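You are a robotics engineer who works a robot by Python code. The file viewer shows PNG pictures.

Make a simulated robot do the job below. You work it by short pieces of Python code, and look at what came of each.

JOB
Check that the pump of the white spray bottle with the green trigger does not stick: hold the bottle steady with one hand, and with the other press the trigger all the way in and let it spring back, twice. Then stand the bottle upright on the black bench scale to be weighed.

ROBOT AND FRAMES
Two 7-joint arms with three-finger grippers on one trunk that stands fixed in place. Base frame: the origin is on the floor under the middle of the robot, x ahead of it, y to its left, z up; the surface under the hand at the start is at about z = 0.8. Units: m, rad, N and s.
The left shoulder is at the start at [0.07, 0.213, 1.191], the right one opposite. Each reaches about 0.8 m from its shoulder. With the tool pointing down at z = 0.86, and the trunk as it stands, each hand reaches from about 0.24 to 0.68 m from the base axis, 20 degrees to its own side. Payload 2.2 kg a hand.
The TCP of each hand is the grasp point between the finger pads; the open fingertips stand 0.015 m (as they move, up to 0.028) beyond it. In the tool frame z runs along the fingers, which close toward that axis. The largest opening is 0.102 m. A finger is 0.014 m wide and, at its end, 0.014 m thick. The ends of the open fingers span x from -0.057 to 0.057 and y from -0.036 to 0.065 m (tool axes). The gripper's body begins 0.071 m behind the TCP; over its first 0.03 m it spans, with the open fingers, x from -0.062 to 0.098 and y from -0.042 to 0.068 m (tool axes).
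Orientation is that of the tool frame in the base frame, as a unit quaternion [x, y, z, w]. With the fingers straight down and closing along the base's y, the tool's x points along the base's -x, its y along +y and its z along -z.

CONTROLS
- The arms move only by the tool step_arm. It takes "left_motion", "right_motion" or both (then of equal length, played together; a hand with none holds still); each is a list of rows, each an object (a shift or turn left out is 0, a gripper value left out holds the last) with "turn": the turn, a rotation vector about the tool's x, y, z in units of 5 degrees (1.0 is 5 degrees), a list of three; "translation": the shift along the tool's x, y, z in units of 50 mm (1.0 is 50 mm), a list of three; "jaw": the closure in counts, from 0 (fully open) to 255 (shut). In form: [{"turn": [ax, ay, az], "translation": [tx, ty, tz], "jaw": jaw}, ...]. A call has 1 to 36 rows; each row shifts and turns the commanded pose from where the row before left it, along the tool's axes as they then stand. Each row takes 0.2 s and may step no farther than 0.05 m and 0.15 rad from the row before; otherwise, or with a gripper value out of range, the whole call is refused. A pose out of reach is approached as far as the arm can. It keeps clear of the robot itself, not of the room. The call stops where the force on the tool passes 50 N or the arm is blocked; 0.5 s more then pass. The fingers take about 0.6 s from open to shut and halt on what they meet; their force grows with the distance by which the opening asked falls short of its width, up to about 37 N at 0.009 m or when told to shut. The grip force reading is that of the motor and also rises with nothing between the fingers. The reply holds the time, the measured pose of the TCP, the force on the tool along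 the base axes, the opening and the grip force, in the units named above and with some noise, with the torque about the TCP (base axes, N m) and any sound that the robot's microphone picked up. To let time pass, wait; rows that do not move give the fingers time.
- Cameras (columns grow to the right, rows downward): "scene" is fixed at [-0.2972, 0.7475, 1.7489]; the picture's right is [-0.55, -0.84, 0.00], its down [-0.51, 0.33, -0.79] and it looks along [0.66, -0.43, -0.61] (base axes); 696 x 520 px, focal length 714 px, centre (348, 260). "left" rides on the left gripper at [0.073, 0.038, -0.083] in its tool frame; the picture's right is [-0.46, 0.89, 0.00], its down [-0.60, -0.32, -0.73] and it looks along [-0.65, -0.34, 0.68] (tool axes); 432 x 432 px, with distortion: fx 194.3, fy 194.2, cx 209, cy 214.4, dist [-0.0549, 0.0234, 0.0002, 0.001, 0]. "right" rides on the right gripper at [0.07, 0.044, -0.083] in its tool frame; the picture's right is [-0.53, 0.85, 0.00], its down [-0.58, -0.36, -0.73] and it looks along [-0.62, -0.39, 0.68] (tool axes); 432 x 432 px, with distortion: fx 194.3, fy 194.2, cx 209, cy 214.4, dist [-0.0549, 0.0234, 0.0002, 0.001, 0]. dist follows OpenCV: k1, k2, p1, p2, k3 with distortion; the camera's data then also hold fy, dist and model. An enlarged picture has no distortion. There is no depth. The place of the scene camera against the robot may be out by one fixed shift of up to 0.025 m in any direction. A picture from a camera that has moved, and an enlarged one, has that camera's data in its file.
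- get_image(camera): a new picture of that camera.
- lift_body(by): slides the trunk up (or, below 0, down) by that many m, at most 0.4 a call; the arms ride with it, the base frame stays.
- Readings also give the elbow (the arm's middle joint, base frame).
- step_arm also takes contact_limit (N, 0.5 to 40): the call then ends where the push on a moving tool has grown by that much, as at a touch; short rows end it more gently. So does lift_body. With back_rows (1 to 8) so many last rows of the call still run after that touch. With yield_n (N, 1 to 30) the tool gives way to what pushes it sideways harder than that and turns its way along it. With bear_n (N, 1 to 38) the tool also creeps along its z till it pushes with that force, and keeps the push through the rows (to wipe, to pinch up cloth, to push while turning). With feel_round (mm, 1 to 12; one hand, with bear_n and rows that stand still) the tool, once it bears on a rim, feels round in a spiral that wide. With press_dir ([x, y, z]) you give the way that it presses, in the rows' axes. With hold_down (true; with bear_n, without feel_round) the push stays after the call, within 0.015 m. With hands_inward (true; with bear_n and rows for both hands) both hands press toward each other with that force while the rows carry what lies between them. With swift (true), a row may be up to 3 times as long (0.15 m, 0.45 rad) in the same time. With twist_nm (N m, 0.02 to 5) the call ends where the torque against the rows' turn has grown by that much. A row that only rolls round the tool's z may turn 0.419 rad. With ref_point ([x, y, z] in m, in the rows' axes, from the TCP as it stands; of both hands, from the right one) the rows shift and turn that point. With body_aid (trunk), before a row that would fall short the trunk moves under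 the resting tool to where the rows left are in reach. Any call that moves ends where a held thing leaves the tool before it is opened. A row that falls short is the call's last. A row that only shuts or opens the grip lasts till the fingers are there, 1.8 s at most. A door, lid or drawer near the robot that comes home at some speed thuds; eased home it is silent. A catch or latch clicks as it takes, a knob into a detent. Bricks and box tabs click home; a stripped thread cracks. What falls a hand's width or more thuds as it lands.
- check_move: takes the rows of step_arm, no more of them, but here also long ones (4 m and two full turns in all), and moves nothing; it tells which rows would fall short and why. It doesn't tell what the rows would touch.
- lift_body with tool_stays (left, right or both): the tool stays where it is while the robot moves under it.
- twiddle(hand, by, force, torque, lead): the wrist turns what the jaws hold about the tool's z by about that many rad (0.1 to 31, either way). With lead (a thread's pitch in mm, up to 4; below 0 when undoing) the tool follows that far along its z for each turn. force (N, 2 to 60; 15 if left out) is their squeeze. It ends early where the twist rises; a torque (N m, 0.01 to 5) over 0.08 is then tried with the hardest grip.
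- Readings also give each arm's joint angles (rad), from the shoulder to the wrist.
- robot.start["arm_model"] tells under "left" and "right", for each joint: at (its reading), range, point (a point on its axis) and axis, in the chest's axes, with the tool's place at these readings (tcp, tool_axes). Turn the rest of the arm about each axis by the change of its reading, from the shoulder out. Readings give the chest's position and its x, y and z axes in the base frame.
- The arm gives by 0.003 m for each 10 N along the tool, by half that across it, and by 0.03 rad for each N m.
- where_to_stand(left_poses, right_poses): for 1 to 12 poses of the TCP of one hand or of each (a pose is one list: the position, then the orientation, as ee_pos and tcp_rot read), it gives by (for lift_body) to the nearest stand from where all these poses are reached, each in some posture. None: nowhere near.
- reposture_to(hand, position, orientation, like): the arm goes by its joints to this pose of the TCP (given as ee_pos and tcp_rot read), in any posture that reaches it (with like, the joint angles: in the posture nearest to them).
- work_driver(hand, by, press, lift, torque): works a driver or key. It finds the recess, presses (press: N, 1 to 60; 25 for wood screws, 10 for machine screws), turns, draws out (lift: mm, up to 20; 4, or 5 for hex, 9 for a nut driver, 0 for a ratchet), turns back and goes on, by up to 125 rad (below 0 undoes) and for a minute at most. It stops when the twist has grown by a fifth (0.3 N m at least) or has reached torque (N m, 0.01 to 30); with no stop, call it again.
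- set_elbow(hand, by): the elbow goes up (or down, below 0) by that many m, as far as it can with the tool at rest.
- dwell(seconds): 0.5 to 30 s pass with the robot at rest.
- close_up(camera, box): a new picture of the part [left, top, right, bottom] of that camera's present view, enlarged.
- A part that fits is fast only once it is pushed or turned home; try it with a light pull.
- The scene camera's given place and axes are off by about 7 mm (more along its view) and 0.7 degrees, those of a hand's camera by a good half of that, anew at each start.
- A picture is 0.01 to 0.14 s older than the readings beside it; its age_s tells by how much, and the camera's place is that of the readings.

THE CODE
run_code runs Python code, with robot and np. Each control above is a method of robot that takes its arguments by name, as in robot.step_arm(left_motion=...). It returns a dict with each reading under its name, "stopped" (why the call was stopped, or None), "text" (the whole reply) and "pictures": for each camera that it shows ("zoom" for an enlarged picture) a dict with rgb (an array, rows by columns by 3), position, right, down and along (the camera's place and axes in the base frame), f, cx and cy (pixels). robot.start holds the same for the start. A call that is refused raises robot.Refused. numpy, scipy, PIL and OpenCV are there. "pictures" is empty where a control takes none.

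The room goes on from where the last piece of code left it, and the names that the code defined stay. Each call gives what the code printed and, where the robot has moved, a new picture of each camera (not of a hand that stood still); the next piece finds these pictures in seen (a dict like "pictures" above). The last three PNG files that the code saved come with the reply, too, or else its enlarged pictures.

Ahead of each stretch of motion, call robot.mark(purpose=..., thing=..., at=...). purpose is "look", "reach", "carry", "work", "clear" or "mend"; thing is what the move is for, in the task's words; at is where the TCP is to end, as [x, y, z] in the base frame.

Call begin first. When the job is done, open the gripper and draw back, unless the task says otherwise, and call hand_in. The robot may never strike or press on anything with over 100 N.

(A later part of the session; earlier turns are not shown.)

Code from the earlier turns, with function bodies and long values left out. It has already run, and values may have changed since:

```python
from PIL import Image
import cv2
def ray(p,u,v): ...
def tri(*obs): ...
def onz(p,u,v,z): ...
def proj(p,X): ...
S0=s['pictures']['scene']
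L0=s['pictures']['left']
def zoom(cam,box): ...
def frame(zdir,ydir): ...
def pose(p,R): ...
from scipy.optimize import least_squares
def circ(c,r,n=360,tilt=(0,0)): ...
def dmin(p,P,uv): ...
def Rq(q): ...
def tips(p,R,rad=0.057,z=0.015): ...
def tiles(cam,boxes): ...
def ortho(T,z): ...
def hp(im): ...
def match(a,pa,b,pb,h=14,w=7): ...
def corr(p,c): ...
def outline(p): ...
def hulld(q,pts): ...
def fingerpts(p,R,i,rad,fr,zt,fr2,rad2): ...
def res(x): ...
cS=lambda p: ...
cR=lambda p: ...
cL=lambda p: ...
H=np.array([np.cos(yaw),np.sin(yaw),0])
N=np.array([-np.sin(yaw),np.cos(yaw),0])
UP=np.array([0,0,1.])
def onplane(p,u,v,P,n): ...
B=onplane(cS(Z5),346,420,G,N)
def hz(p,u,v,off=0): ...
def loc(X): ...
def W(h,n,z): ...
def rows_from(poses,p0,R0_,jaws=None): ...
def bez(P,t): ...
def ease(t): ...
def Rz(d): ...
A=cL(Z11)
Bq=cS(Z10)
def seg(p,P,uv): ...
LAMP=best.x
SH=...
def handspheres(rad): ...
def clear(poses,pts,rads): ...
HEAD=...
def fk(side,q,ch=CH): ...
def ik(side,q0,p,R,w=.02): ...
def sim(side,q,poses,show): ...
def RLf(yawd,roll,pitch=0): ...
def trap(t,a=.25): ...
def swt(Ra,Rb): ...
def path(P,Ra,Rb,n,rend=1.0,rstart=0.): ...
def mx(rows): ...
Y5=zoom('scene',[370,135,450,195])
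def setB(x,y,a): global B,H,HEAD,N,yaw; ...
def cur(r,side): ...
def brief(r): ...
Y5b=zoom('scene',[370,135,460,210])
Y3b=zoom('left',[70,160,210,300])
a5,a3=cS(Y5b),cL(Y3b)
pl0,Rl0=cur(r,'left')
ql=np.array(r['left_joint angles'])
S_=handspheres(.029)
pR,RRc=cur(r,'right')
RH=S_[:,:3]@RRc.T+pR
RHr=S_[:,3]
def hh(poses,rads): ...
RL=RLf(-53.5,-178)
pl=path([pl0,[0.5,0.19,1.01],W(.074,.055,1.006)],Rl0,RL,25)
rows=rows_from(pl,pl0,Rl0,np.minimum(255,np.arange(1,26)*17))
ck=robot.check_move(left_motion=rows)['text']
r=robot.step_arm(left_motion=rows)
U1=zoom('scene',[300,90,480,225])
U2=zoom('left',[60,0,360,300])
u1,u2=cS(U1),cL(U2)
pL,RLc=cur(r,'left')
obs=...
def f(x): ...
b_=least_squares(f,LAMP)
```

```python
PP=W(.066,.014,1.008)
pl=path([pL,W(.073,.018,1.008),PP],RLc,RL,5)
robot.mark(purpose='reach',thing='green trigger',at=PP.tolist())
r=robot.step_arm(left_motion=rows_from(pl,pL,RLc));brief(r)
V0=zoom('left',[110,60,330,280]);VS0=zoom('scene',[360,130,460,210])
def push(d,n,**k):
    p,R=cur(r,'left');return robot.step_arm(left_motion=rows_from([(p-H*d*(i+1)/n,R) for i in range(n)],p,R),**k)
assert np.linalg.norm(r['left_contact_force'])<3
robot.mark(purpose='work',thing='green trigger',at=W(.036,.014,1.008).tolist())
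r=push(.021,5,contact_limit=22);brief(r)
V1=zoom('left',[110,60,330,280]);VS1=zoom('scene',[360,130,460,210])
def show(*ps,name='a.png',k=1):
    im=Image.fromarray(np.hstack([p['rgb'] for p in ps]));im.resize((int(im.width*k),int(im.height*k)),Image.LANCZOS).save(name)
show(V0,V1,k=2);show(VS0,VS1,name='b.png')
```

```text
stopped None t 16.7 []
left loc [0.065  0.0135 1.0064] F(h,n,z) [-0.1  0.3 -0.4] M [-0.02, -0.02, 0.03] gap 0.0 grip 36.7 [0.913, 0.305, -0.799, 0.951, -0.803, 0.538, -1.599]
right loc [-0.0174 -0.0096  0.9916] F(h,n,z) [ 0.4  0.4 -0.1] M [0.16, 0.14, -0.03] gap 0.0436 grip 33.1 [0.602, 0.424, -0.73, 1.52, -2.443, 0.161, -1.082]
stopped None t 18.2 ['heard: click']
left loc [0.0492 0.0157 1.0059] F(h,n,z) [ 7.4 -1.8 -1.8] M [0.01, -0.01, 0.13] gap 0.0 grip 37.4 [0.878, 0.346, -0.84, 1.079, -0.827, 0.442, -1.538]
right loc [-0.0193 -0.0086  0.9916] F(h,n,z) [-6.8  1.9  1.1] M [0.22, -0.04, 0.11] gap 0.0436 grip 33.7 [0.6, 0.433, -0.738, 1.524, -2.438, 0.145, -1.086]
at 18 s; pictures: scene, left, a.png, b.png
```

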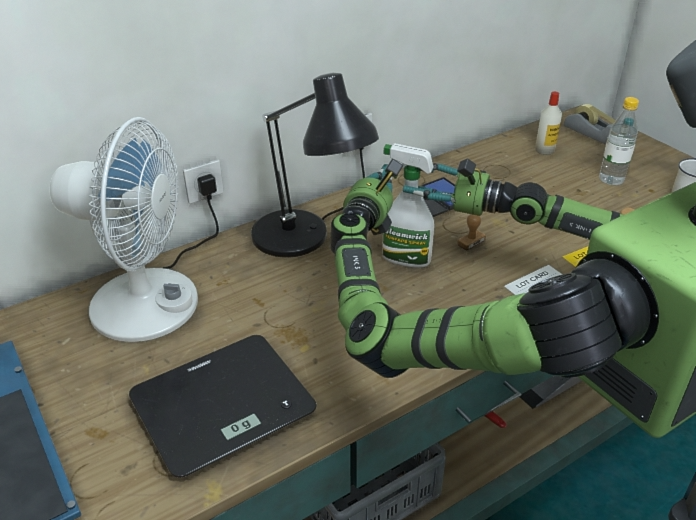

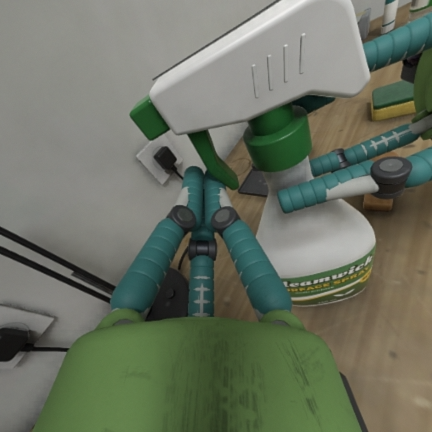

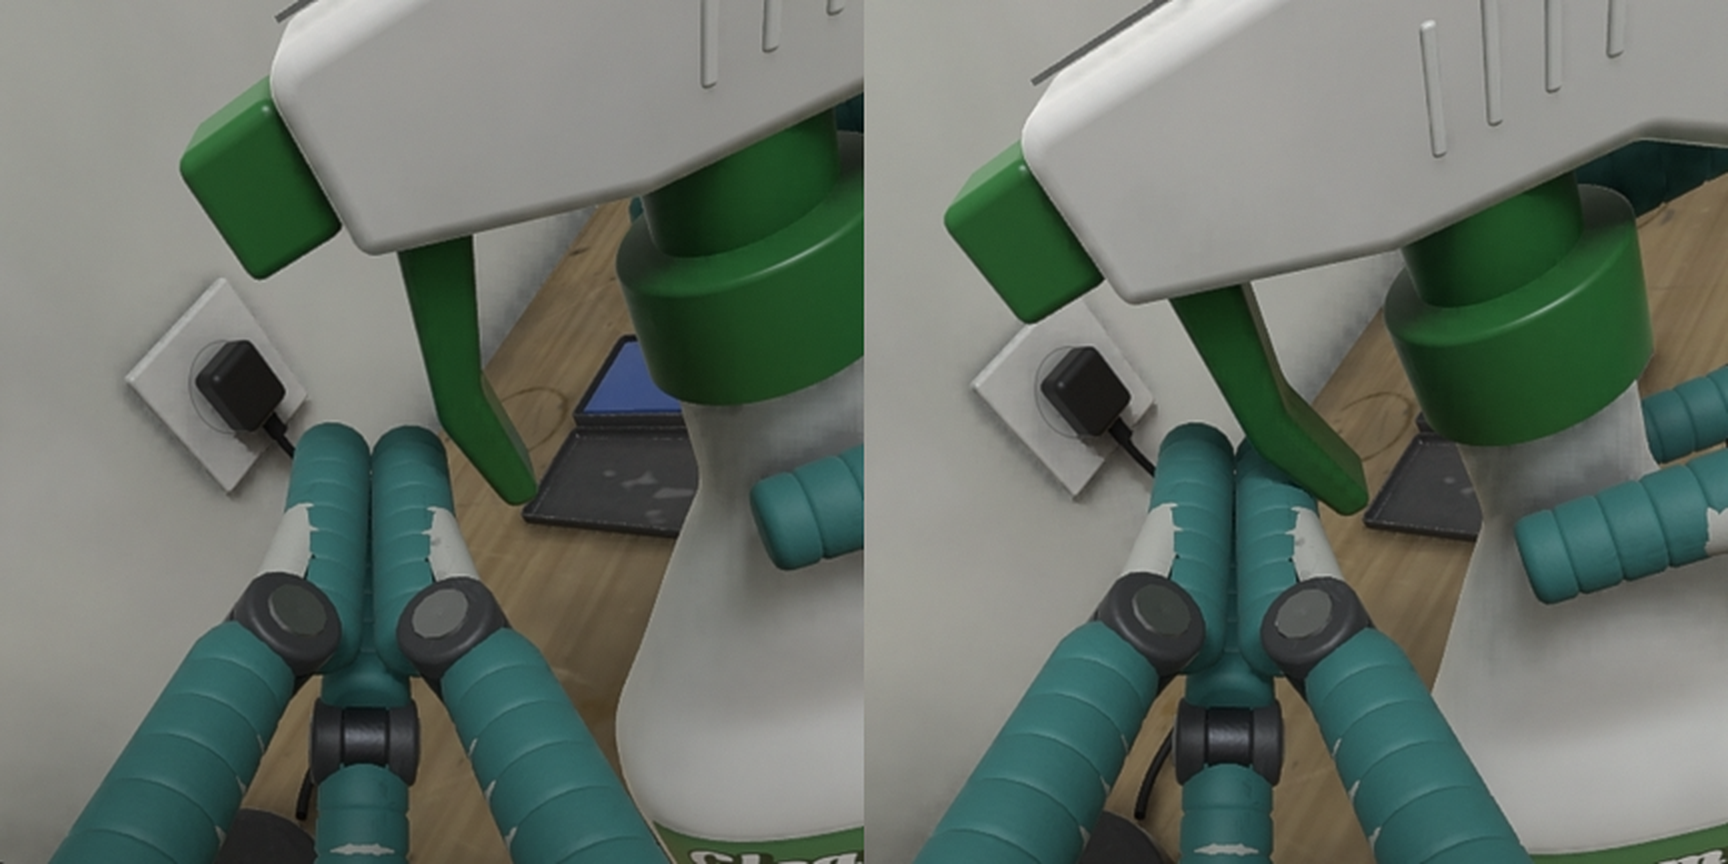

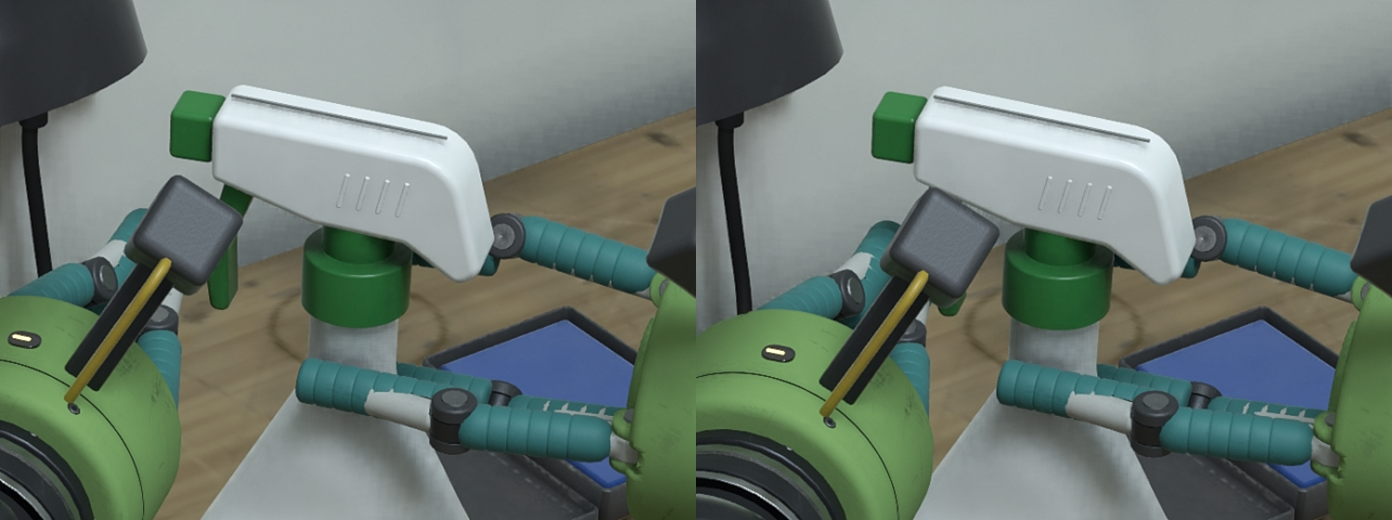

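```python
def rect(p,off=.004):
    hh_,zz=np.meshgrid(.075-np.arange(600)*.00015,1.075-np.arange(600)*.00015)
    P=B+hh_[...,None]*H+off*N+zz[...,None]*UP;Q=P-p['position'];w=Q@p['along']
    return dict(rgb=cv2.remap(p['rgb'],(Q@p['right']/w*p['f']+p['cx']).astype('f4'),(Q@p['down']/w*p['f']+p['cy']).astype('f4'),cv2.INTER_CUBIC))
def shift(d,n,**k):
    p,R=cur(r,'left');return robot.step_arm(left_motion=rows_from([(p+d*(i+1)/n,R) for i in range(n)],p,R),**k)
r=shift(-H*.013-N*.001+UP*.001,4,contact_limit=8);brief(r)
V2=zoom('left',[110,60,330,280]);VS2=zoom('scene',[360,130,460,210])
show(*[rect(cL(v)) for v in (V0,V1,V2)]);show(VS1,VS2,name='b.png')
```

```text
stopped None t 19.5 []
left loc [0.0416 0.0141 1.0069] F(h,n,z) [13.5 -1.6 -1.9] M [0.03, 0.02, 0.21] gap 0.0 grip 36.7 [0.867, 0.363, -0.867, 1.138, -0.843, 0.389, -1.503]
right loc [-0.0207 -0.009   0.9917] F(h,n,z) [-11.9   2.4   2. ] M [0.39, -0.23, 0.19] gap 0.0436 grip 34.0 [0.599, 0.442, -0.744, 1.527, -2.433, 0.131, -1.084]
at 20 s; pictures: scene, left, a.png, b.png
```

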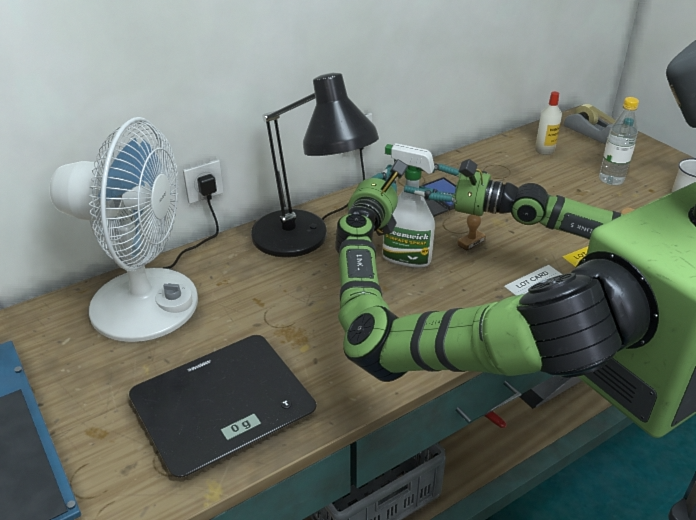

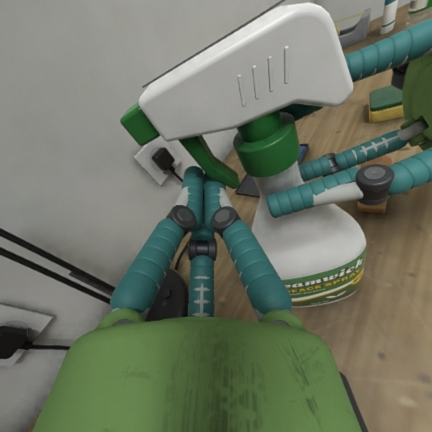

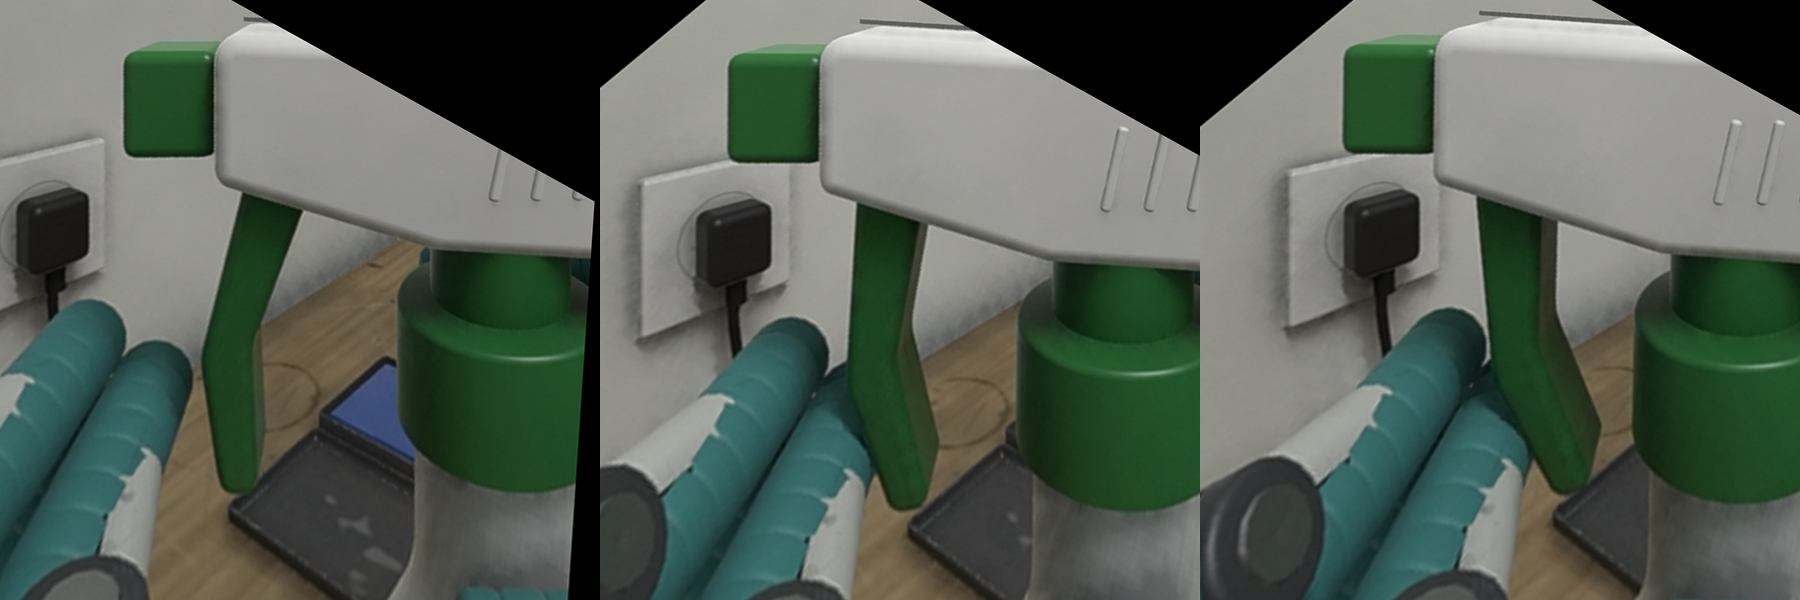

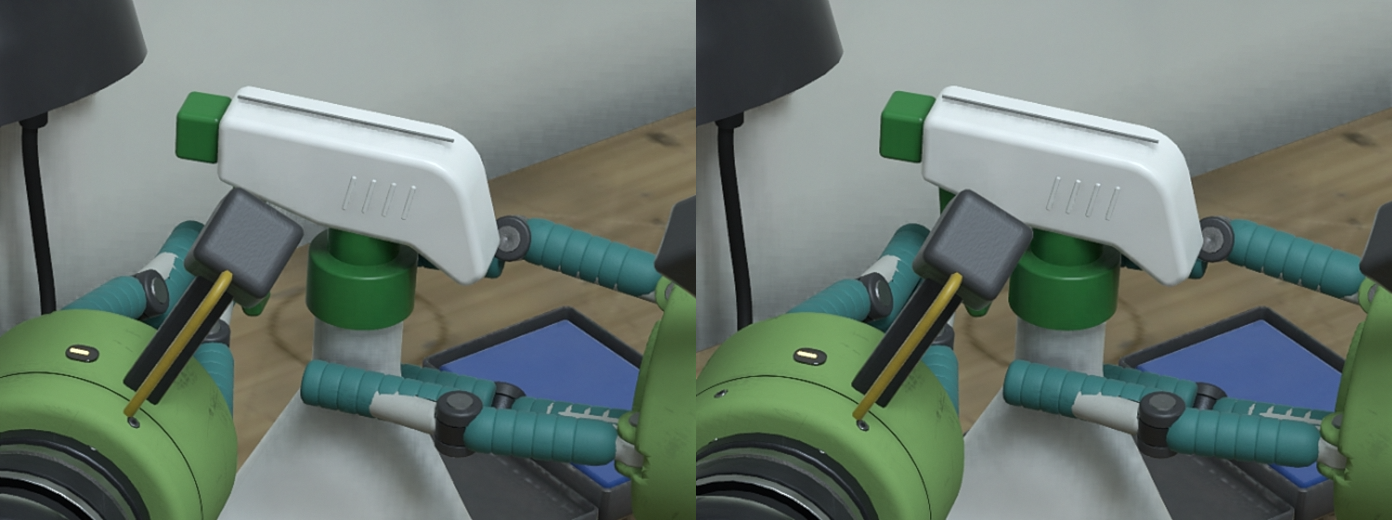

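```python
r=shift(-H*.007+UP*.0005,3,contact_limit=6);brief(r)
V3=zoom('left',[110,60,330,280]);VS3=zoom('scene',[360,130,460,210])
def tang(v):
    im=rect(cL(v))['rgb'].astype(float);g=(im[...,1]>1.45*im[...,0])&(im[...,1]>1.45*im[...,2])
    ys=np.arange(215,300);xs=np.array([190+np.argmax(g[y,190:]) for y in ys]);a=np.degrees(np.arctan(np.polyfit(ys,xs,1)[0]))
    y2=np.arange(70,140);x2=np.array([np.argmax(g[y]) for y in y2]);b=np.degrees(np.arctan(np.polyfit(y2,x2,1)[0]))
    return round(a,1),round(b,1),round((xs.mean()-x2.mean())*.15,2)
print([tang(v) for v in (V0,V1,V2,V3)])
show(*[rect(cL(v)) for v in (V0,V2,V3)]);show(VS2,VS3,name='b.png')
```

```text
stopped stopped in row 3 (left hand): the force on the tool changed by as much as was asked; the commanded pose now lies on the row's line, as far along as the tool got t 20.9 []
left loc [0.0439 0.0164 1.0078] F(h,n,z) [ 8.  -0.2 -0.6] M [0.02, 0.0, 0.07] gap 0.0 grip 36.6 [0.864, 0.374, -0.873, 1.159, -0.85, 0.358, -1.489]
right loc [-0.0239 -0.0076  0.9912] F(h,n,z) [-4.8  1.1  0.2] M [0.13, -0.15, 0.15] gap 0.0436 grip 33.6 [0.599, 0.457, -0.757, 1.534, -2.423, 0.106, -1.086]
[(np.float64(-14.5), np.float64(-0.0), np.float64(15.41)), (np.float64(-3.8), np.float64(-0.7), np.float64(18.9)), (np.float64(5.3), np.float64(-1.0), np.float64(20.79)), (np.float64(-3.5), np.float64(-1.3), np.float64(19.22))]
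at 21 s; pictures: scene, right, a.png, b.png
```

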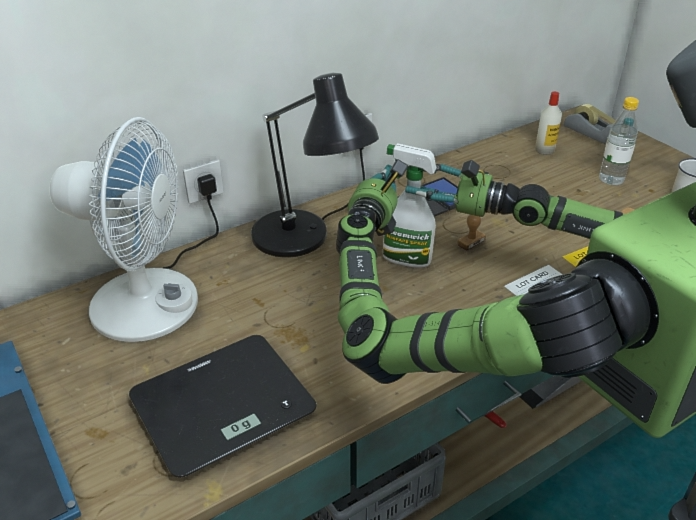

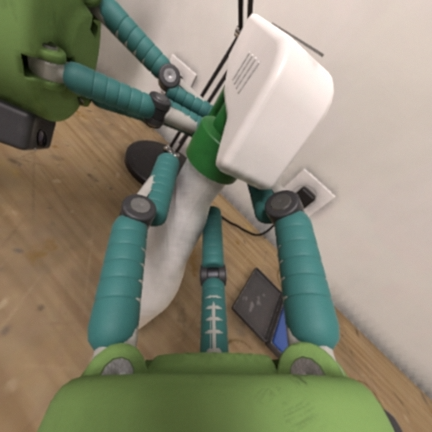

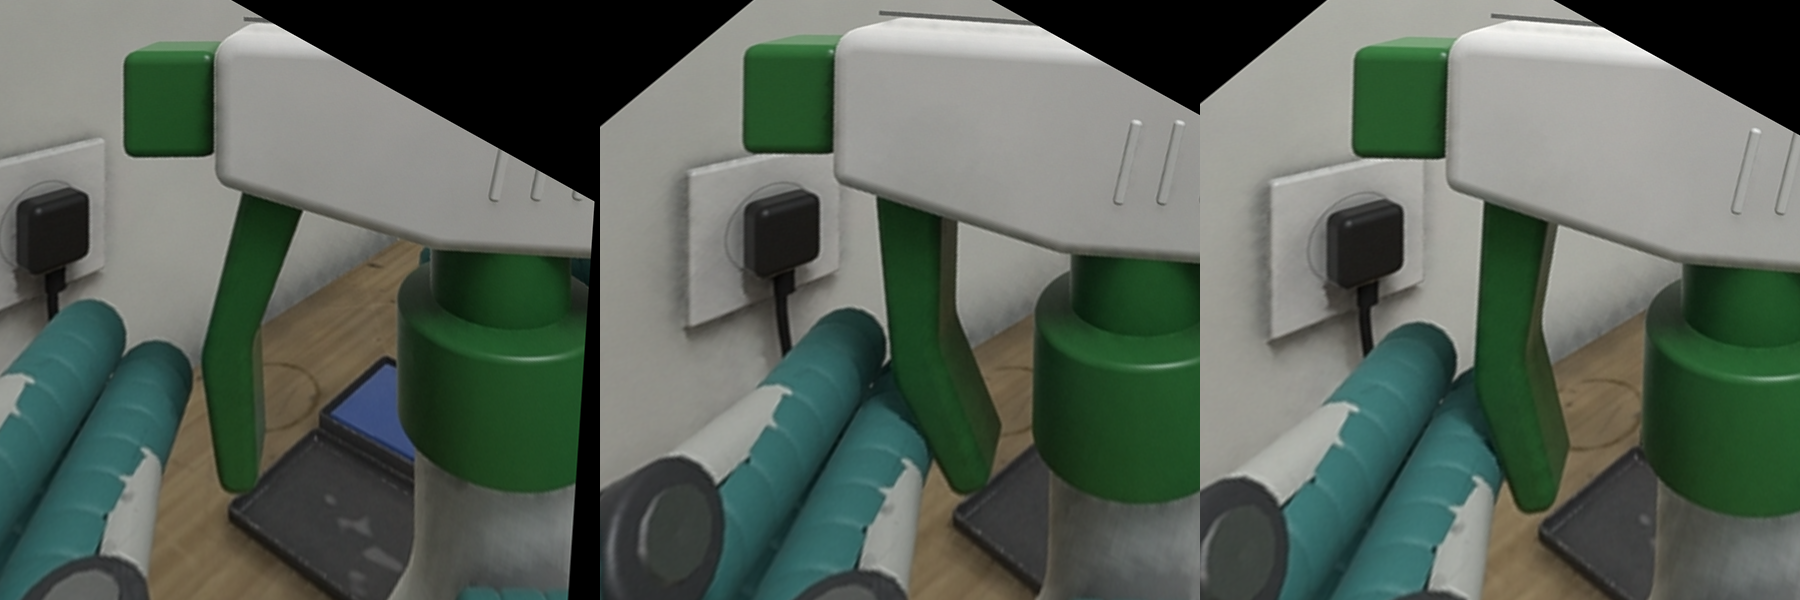

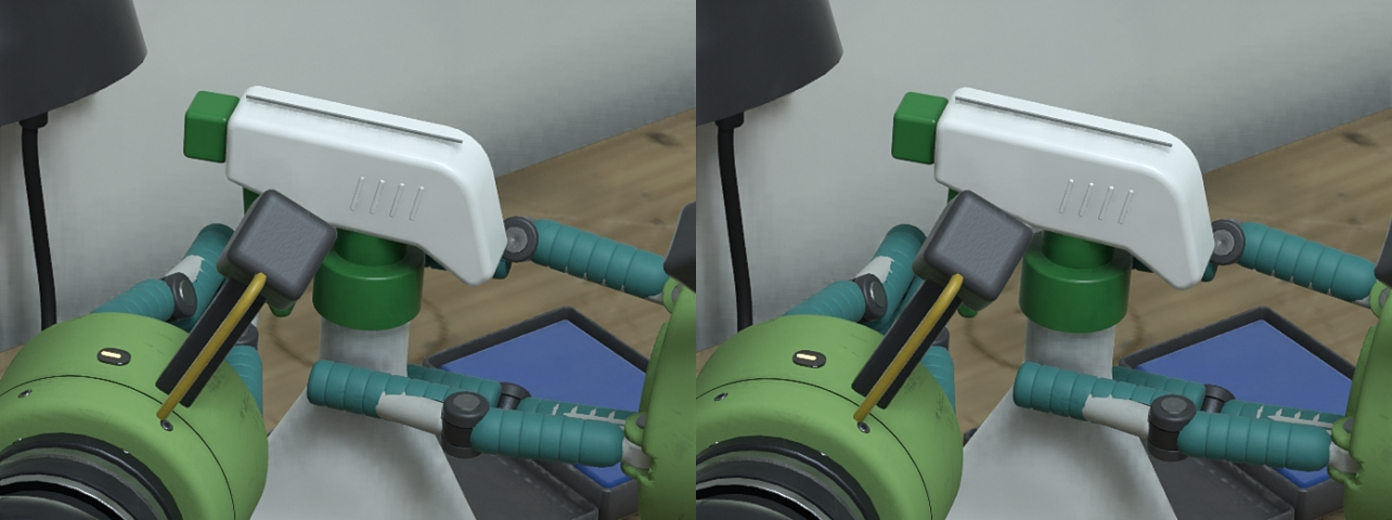

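```python
pL,RLc=cur(r,'left');PB=W(.062,.015,1.008)
robot.mark(purpose='work',thing='green trigger',at=PB.tolist())
d=PB-pL+H*.003
r=robot.step_arm(left_motion=rows_from(path([pL,pL+d],RLc,RLc,5),pL,RLc));brief(r)
V4=zoom('left',[110,60,330,280]);VS4=zoom('scene',[340,130,500,280])
print([tang(v) for v in (V0,V4)])
show(*[rect(cL(v)) for v in (V0,V4)]);show(VS4,name='b.png',k=1.6)
```

```text
stopped None t 22.5 []
left loc [0.0593 0.0151 1.0073] F(h,n,z) [ 0.2 -0.4  0. ] M [0.0, 0.0, -0.01] gap 0.0 grip 37.3 [0.888, 0.333, -0.826, 1.044, -0.831, 0.449, -1.545]
right loc [-0.0226 -0.0082  0.9916] F(h,n,z) [ 0.1 -0.4  0.4] M [-0.07, 0.17, 0.03] gap 0.0436 grip 33.2 [0.6, 0.449, -0.75, 1.531, -2.426, 0.127, -1.086]
[(np.float64(-14.5), np.float64(-0.0), np.float64(15.41)), (np.float64(-15.4), np.float64(-0.7), np.float64(15.82))]
at 22 s; pictures: scene, left, a.png, b.png
```

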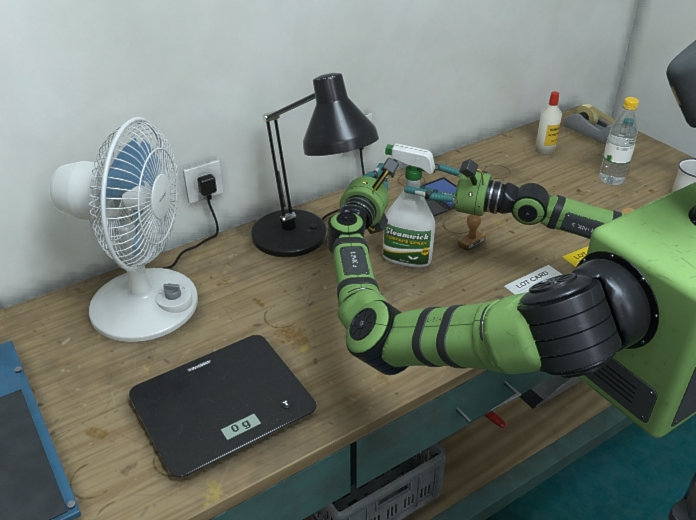

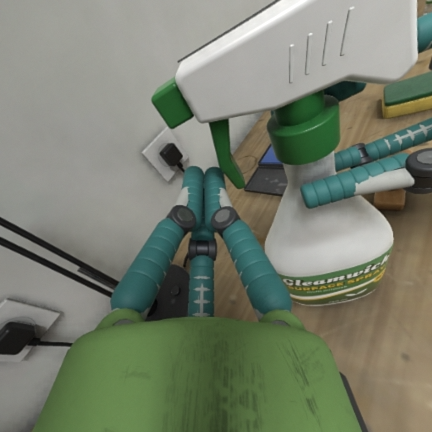

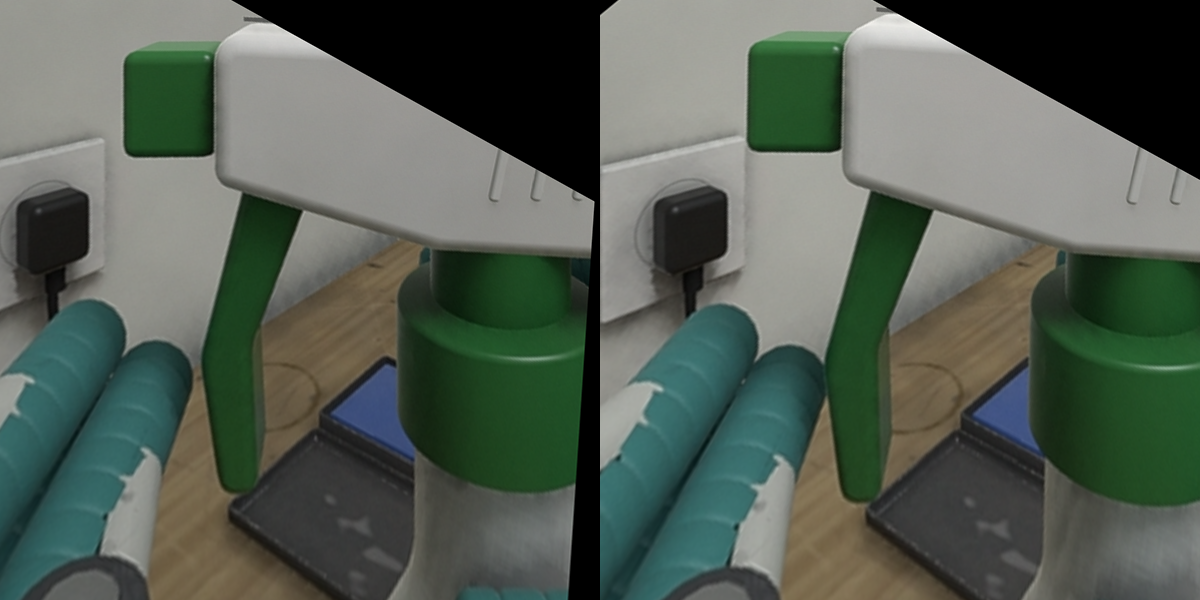

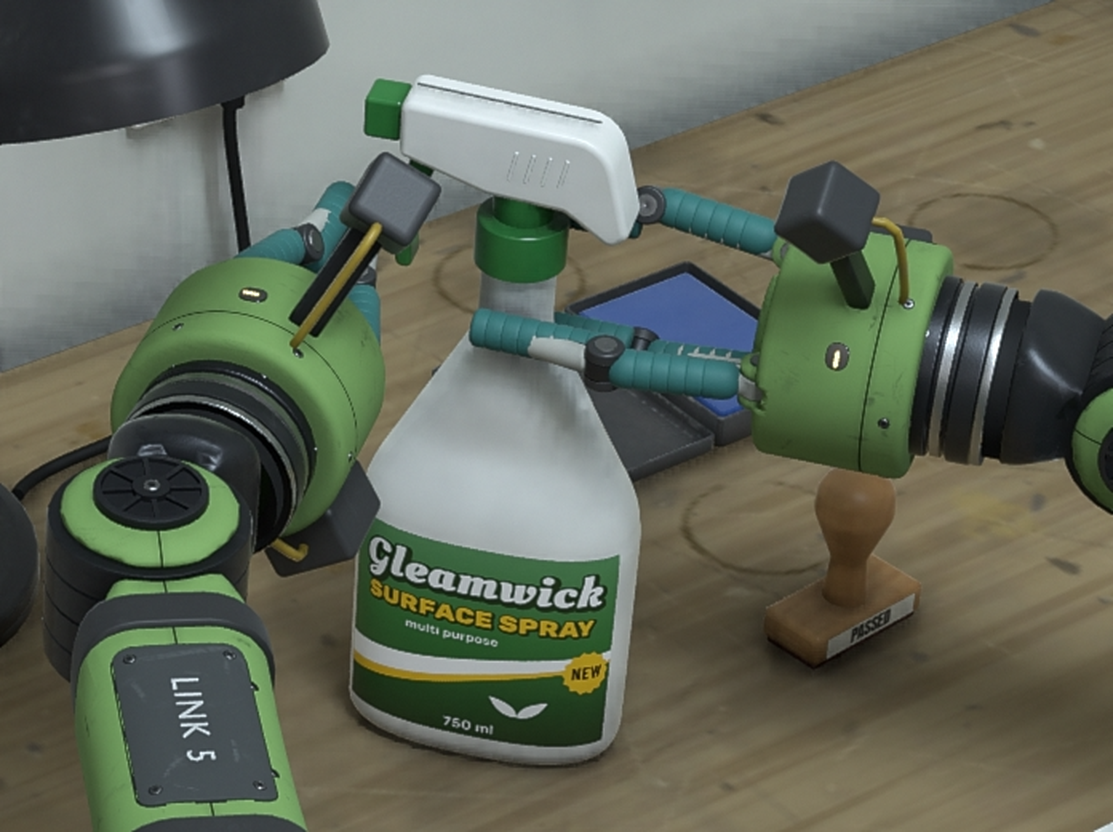

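```python
pL,RLc=cur(r,'left');d=-H*.0395-N*.002+UP*.0005
robot.mark(purpose='work',thing='green trigger',at=W(.034,.015,1.008).tolist())
r=shift(d,9,contact_limit=30);brief(r)
V5=zoom('left',[110,60,330,280]);VS5=zoom('scene',[340,130,500,280]);VR5=zoom('right',[80,30,280,230])
print([tang(v) for v in (V0,V2,V5)])
show(*[rect(cL(v)) for v in (V4,V2,V5)]);show(VS5,name='b.png',k=1.6);show(VR5,name='c.png',k=2)
```

```text
stopped None t 24.8 ['heard: click']
left loc [0.0337 0.0159 1.0091] F(h,n,z) [19.4 -0.4 -1.8] M [-0.01, 0.03, 0.13] gap 0.0 grip 37.7 [0.859, 0.394, -0.916, 1.227, -0.874, 0.278, -1.44]
right loc [-0.028  -0.0078  0.9925] F(h,n,z) [-16.4   1.4   1.2] M [0.39, -0.5, 0.38] gap 0.0436 grip 33.7 [0.599, 0.476, -0.773, 1.539, -2.409, 0.077, -1.082]
[(np.float64(-14.5), np.float64(-0.0), np.float64(15.41)), (np.float64(5.3), np.float64(-1.0), np.float64(20.79)), (np.float64(3.6), np.float64(-1.0), np.float64(20.81))]
at 25 s; pictures: scene, right, left, a.png, b.png, c.png
```

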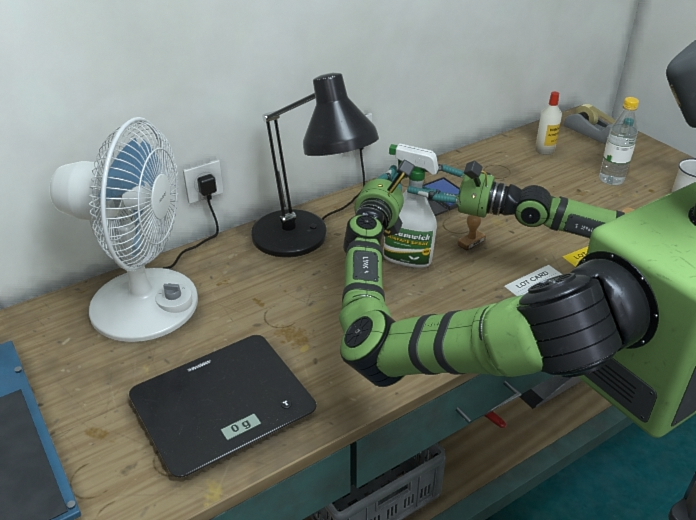

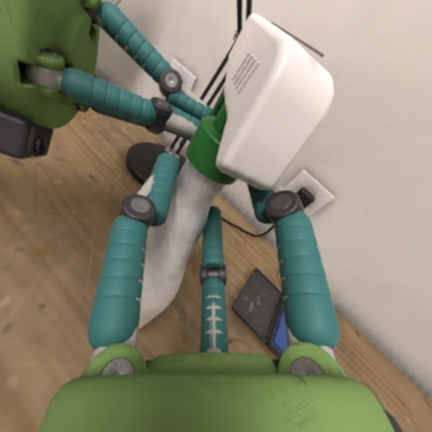

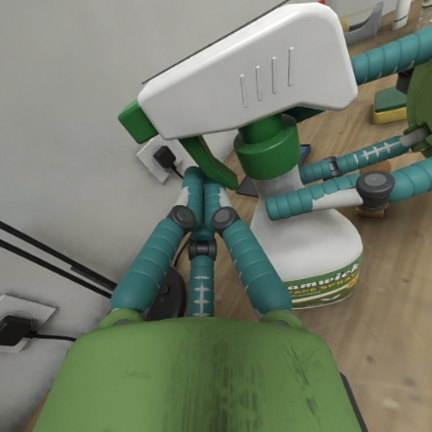

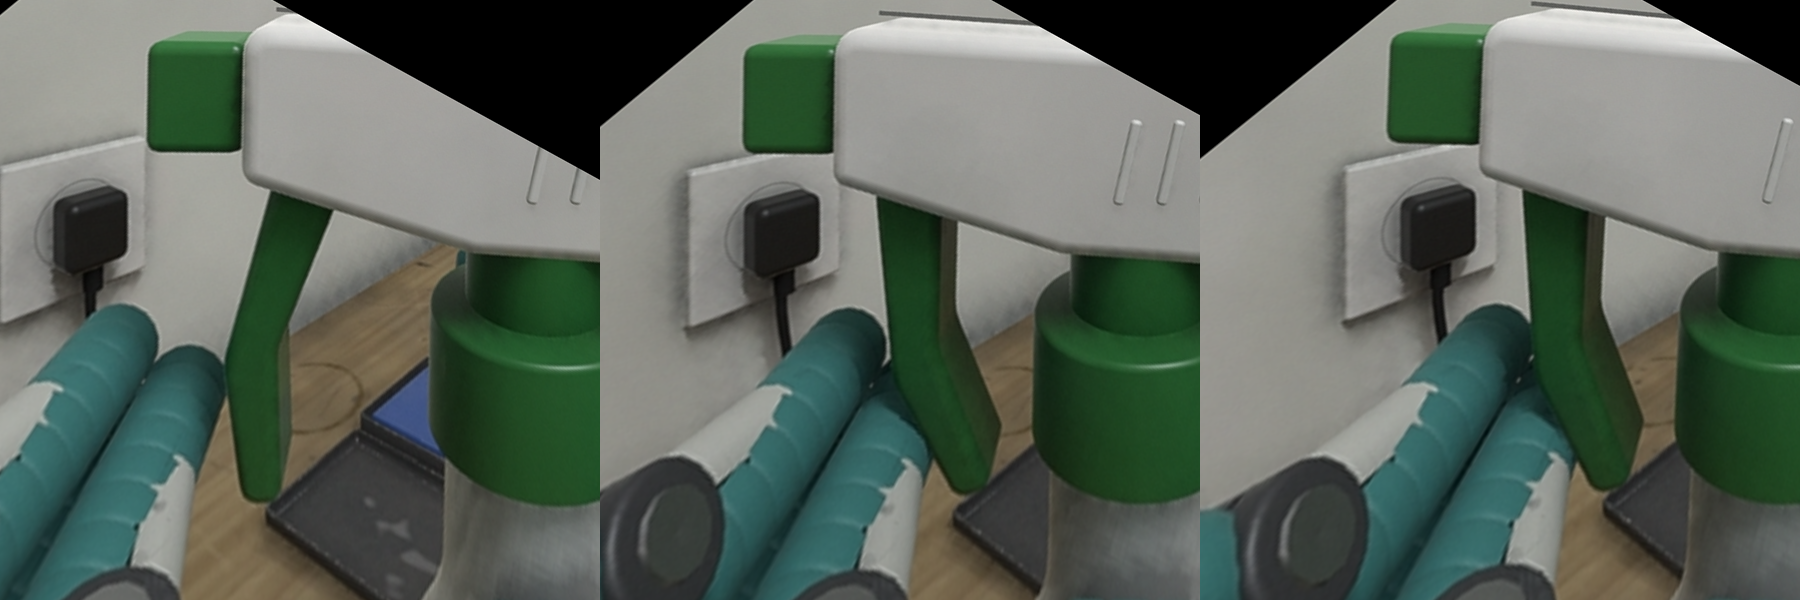

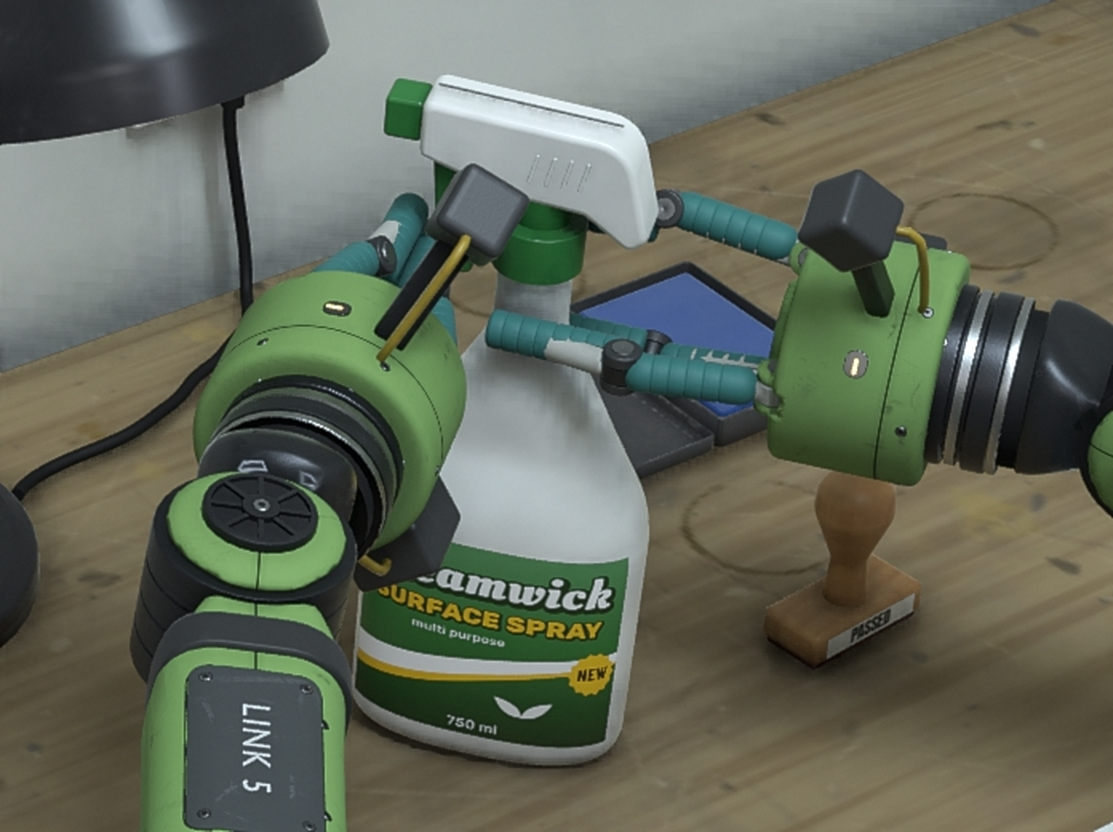

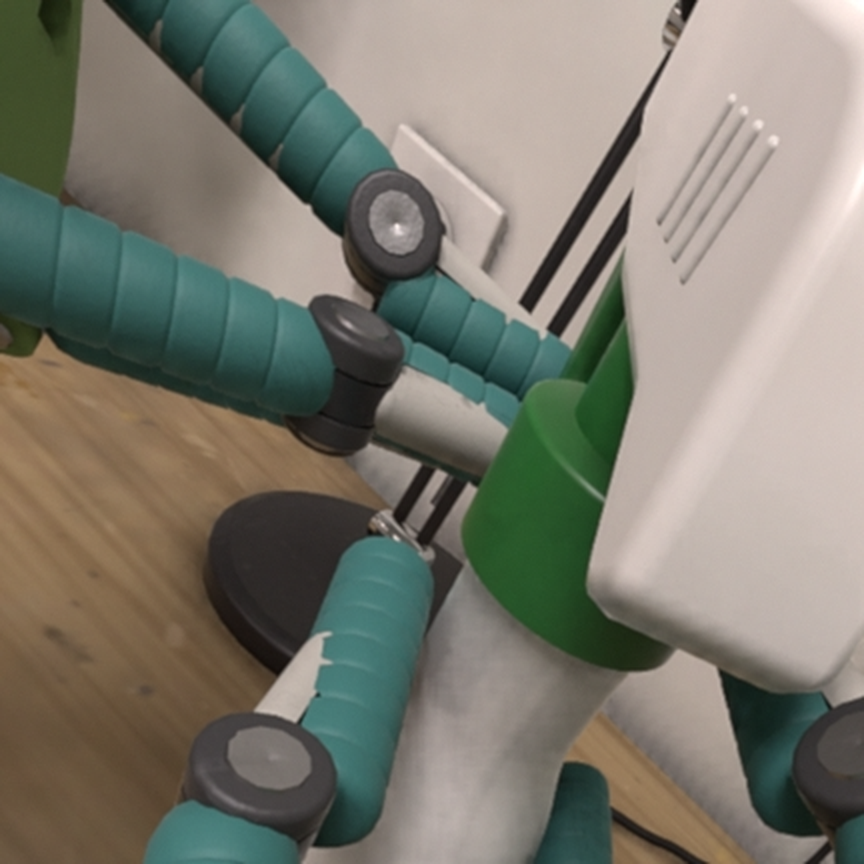

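```python
pL,RLc=cur(r,'left');d=H*.040+N*.002
robot.mark(purpose='work',thing='green trigger',at=W(.060,.015,1.008).tolist())
r=robot.step_arm(left_motion=rows_from(path([pL,pL+d],RL,RL,6),pL,RL));brief(r)
V6=zoom('left',[110,60,330,280]);VS6=zoom('scene',[340,130,500,280])
print([tang(v) for v in (V0,V4,V6)])
show(*[rect(cL(v)) for v in (V0,V6)]);show(VS6,name='b.png',k=1.6)
print('fan hub',tri((cS(S0),163,196),(cL(L0),381,241)))
```

```text
stopped None t 26.5 []
left loc [0.0586 0.0142 1.0079] F(h,n,z) [-0.1 -0.5  0. ] M [-0.03, -0.05, 0.02] gap 0.0 grip 36.9 [0.888, 0.335, -0.822, 1.045, -0.84, 0.449, -1.538]
right loc [-0.0217 -0.0081  0.9912] F(h,n,z) [ 0.2 -0.   0.7] M [-0.15, 0.34, 0.03] gap 0.0436 grip 33.4 [0.6, 0.45, -0.749, 1.534, -2.426, 0.136, -1.084]
[(np.float64(-14.5), np.float64(-0.0), np.float64(15.41)), (np.float64(-15.4), np.float64(-0.7), np.float64(15.82)), (np.float64(-15.4), np.float64(-1.0), np.float64(15.8))]
fan hub (array([0.7598, 0.4401, 1.0725]), [0.0016, 0.0016])
at 27 s; pictures: scene, right, left, a.png, b.png
```

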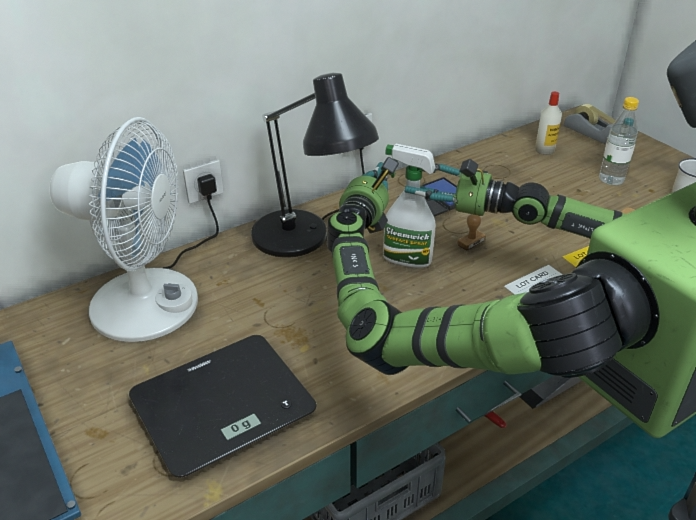

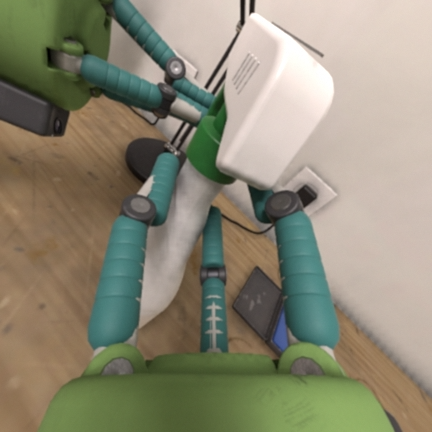

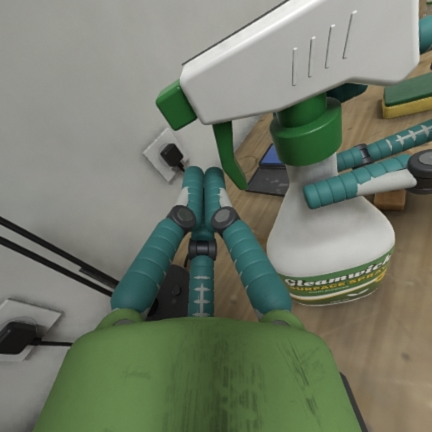

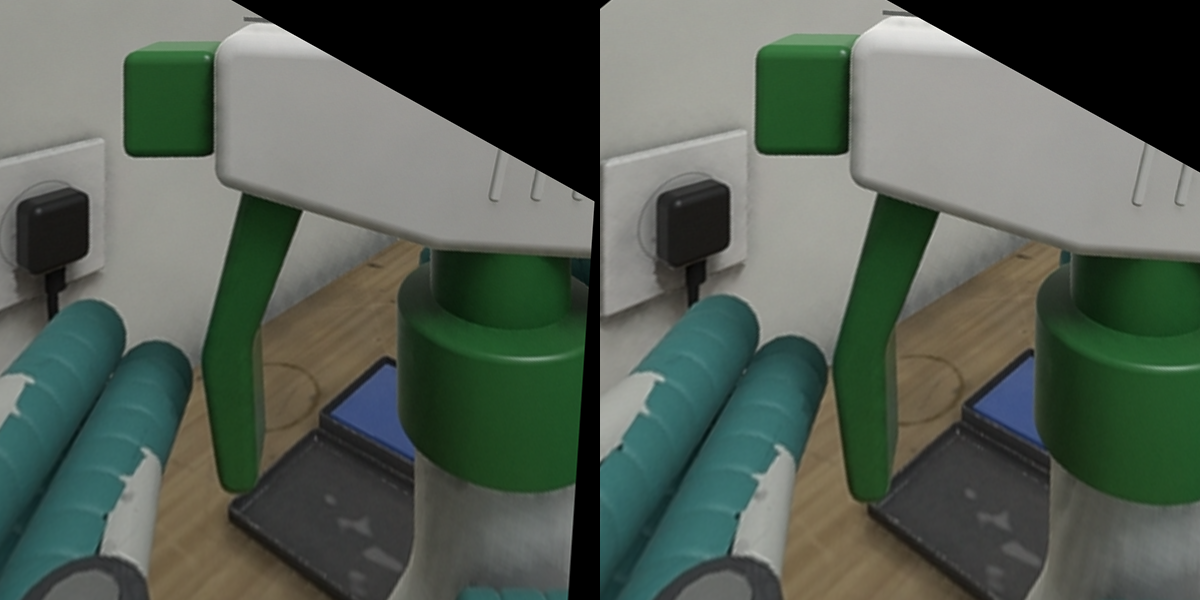

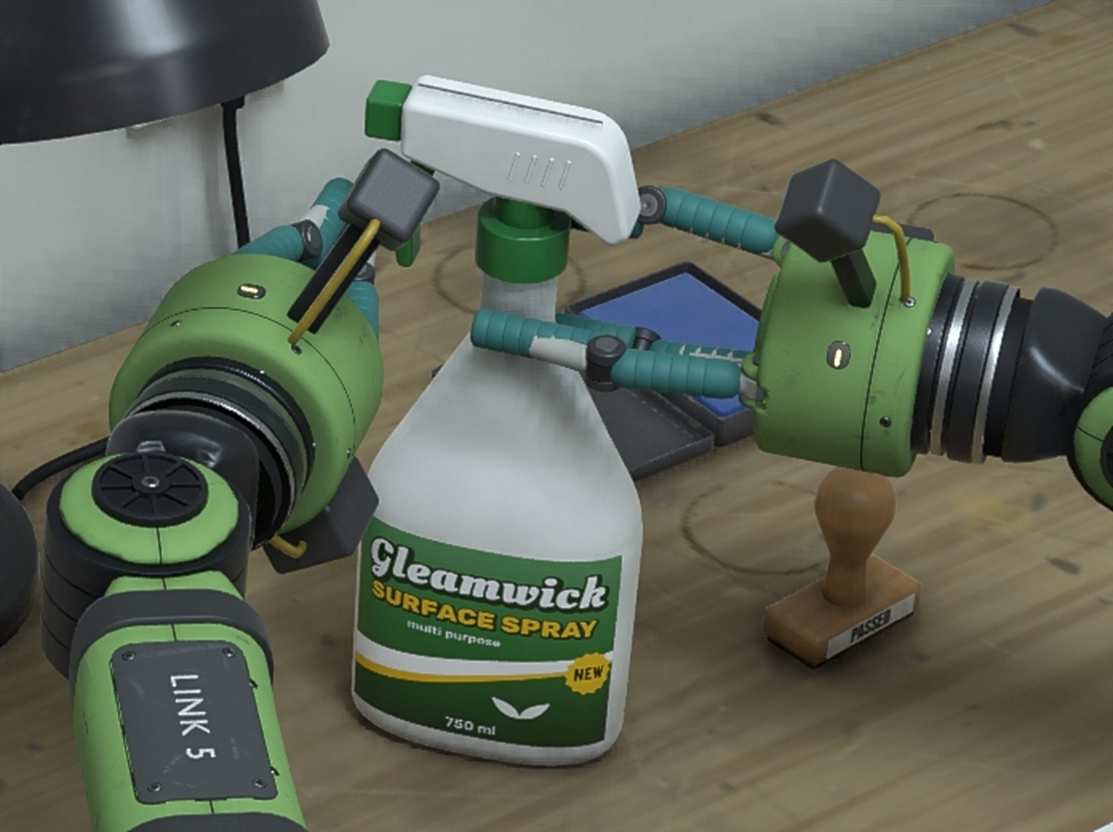

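```python
pR,RRc=cur(r,'right');pa=pR-N*.002;PRE=W(-.175,-.045,1.0)
pr=[(pR,RRc),(pR-N*.0005,RRc),(pR-N*.001,RRc),(pa,RRc)]+path([pa,pa-H*.11,PRE],RRc,RRc,9)
jaws=[150,132,105,60,20]+[0]*8
rows=rows_from(pr,pR,RRc,jaws);ck=robot.check_move(right_motion=rows)['text'];print(ck,clear(pr,HEAD,[.057]*13).round(3));assert ck.startswith('every')
robot.mark(purpose='clear',thing='white spray bottle',at=PRE.tolist())
r=robot.step_arm(right_motion=rows);brief(r)
V7=zoom('left',[110,60,330,280]);Y5c=zoom('scene',[370,135,450,195]);Y2c=zoom('right',[90,0,290,200])
show(Y5,Y5c,name='a.png');show(Y2c,name='b.png',k=3);show(*[rect(cL(v)) for v in (V0,V7)],name='c.png')
```

```text
every row is in reach [0.008 0.008 0.008 0.009 0.009 0.014 0.025 0.045 0.067 0.085 0.099 0.108
 0.111]
stopped None t 29.7 []
left loc [0.0588 0.014  1.0078] F(h,n,z) [0.5 0.2 1.1] M [0.04, -0.03, -0.04] gap 0.0 grip 37.0 [0.888, 0.333, -0.822, 1.045, -0.84, 0.449, -1.536]
right loc [-0.1758 -0.0458  0.9986] F(h,n,z) [-0.5  0.8  0.2] M [0.02, -0.02, -0.01] gap 0.0997 grip 0.1 [0.257, 0.927, -0.586, 1.946, -2.313, -0.009, -1.011]
at 30 s; pictures: scene, right, a.png, b.png, c.png
```

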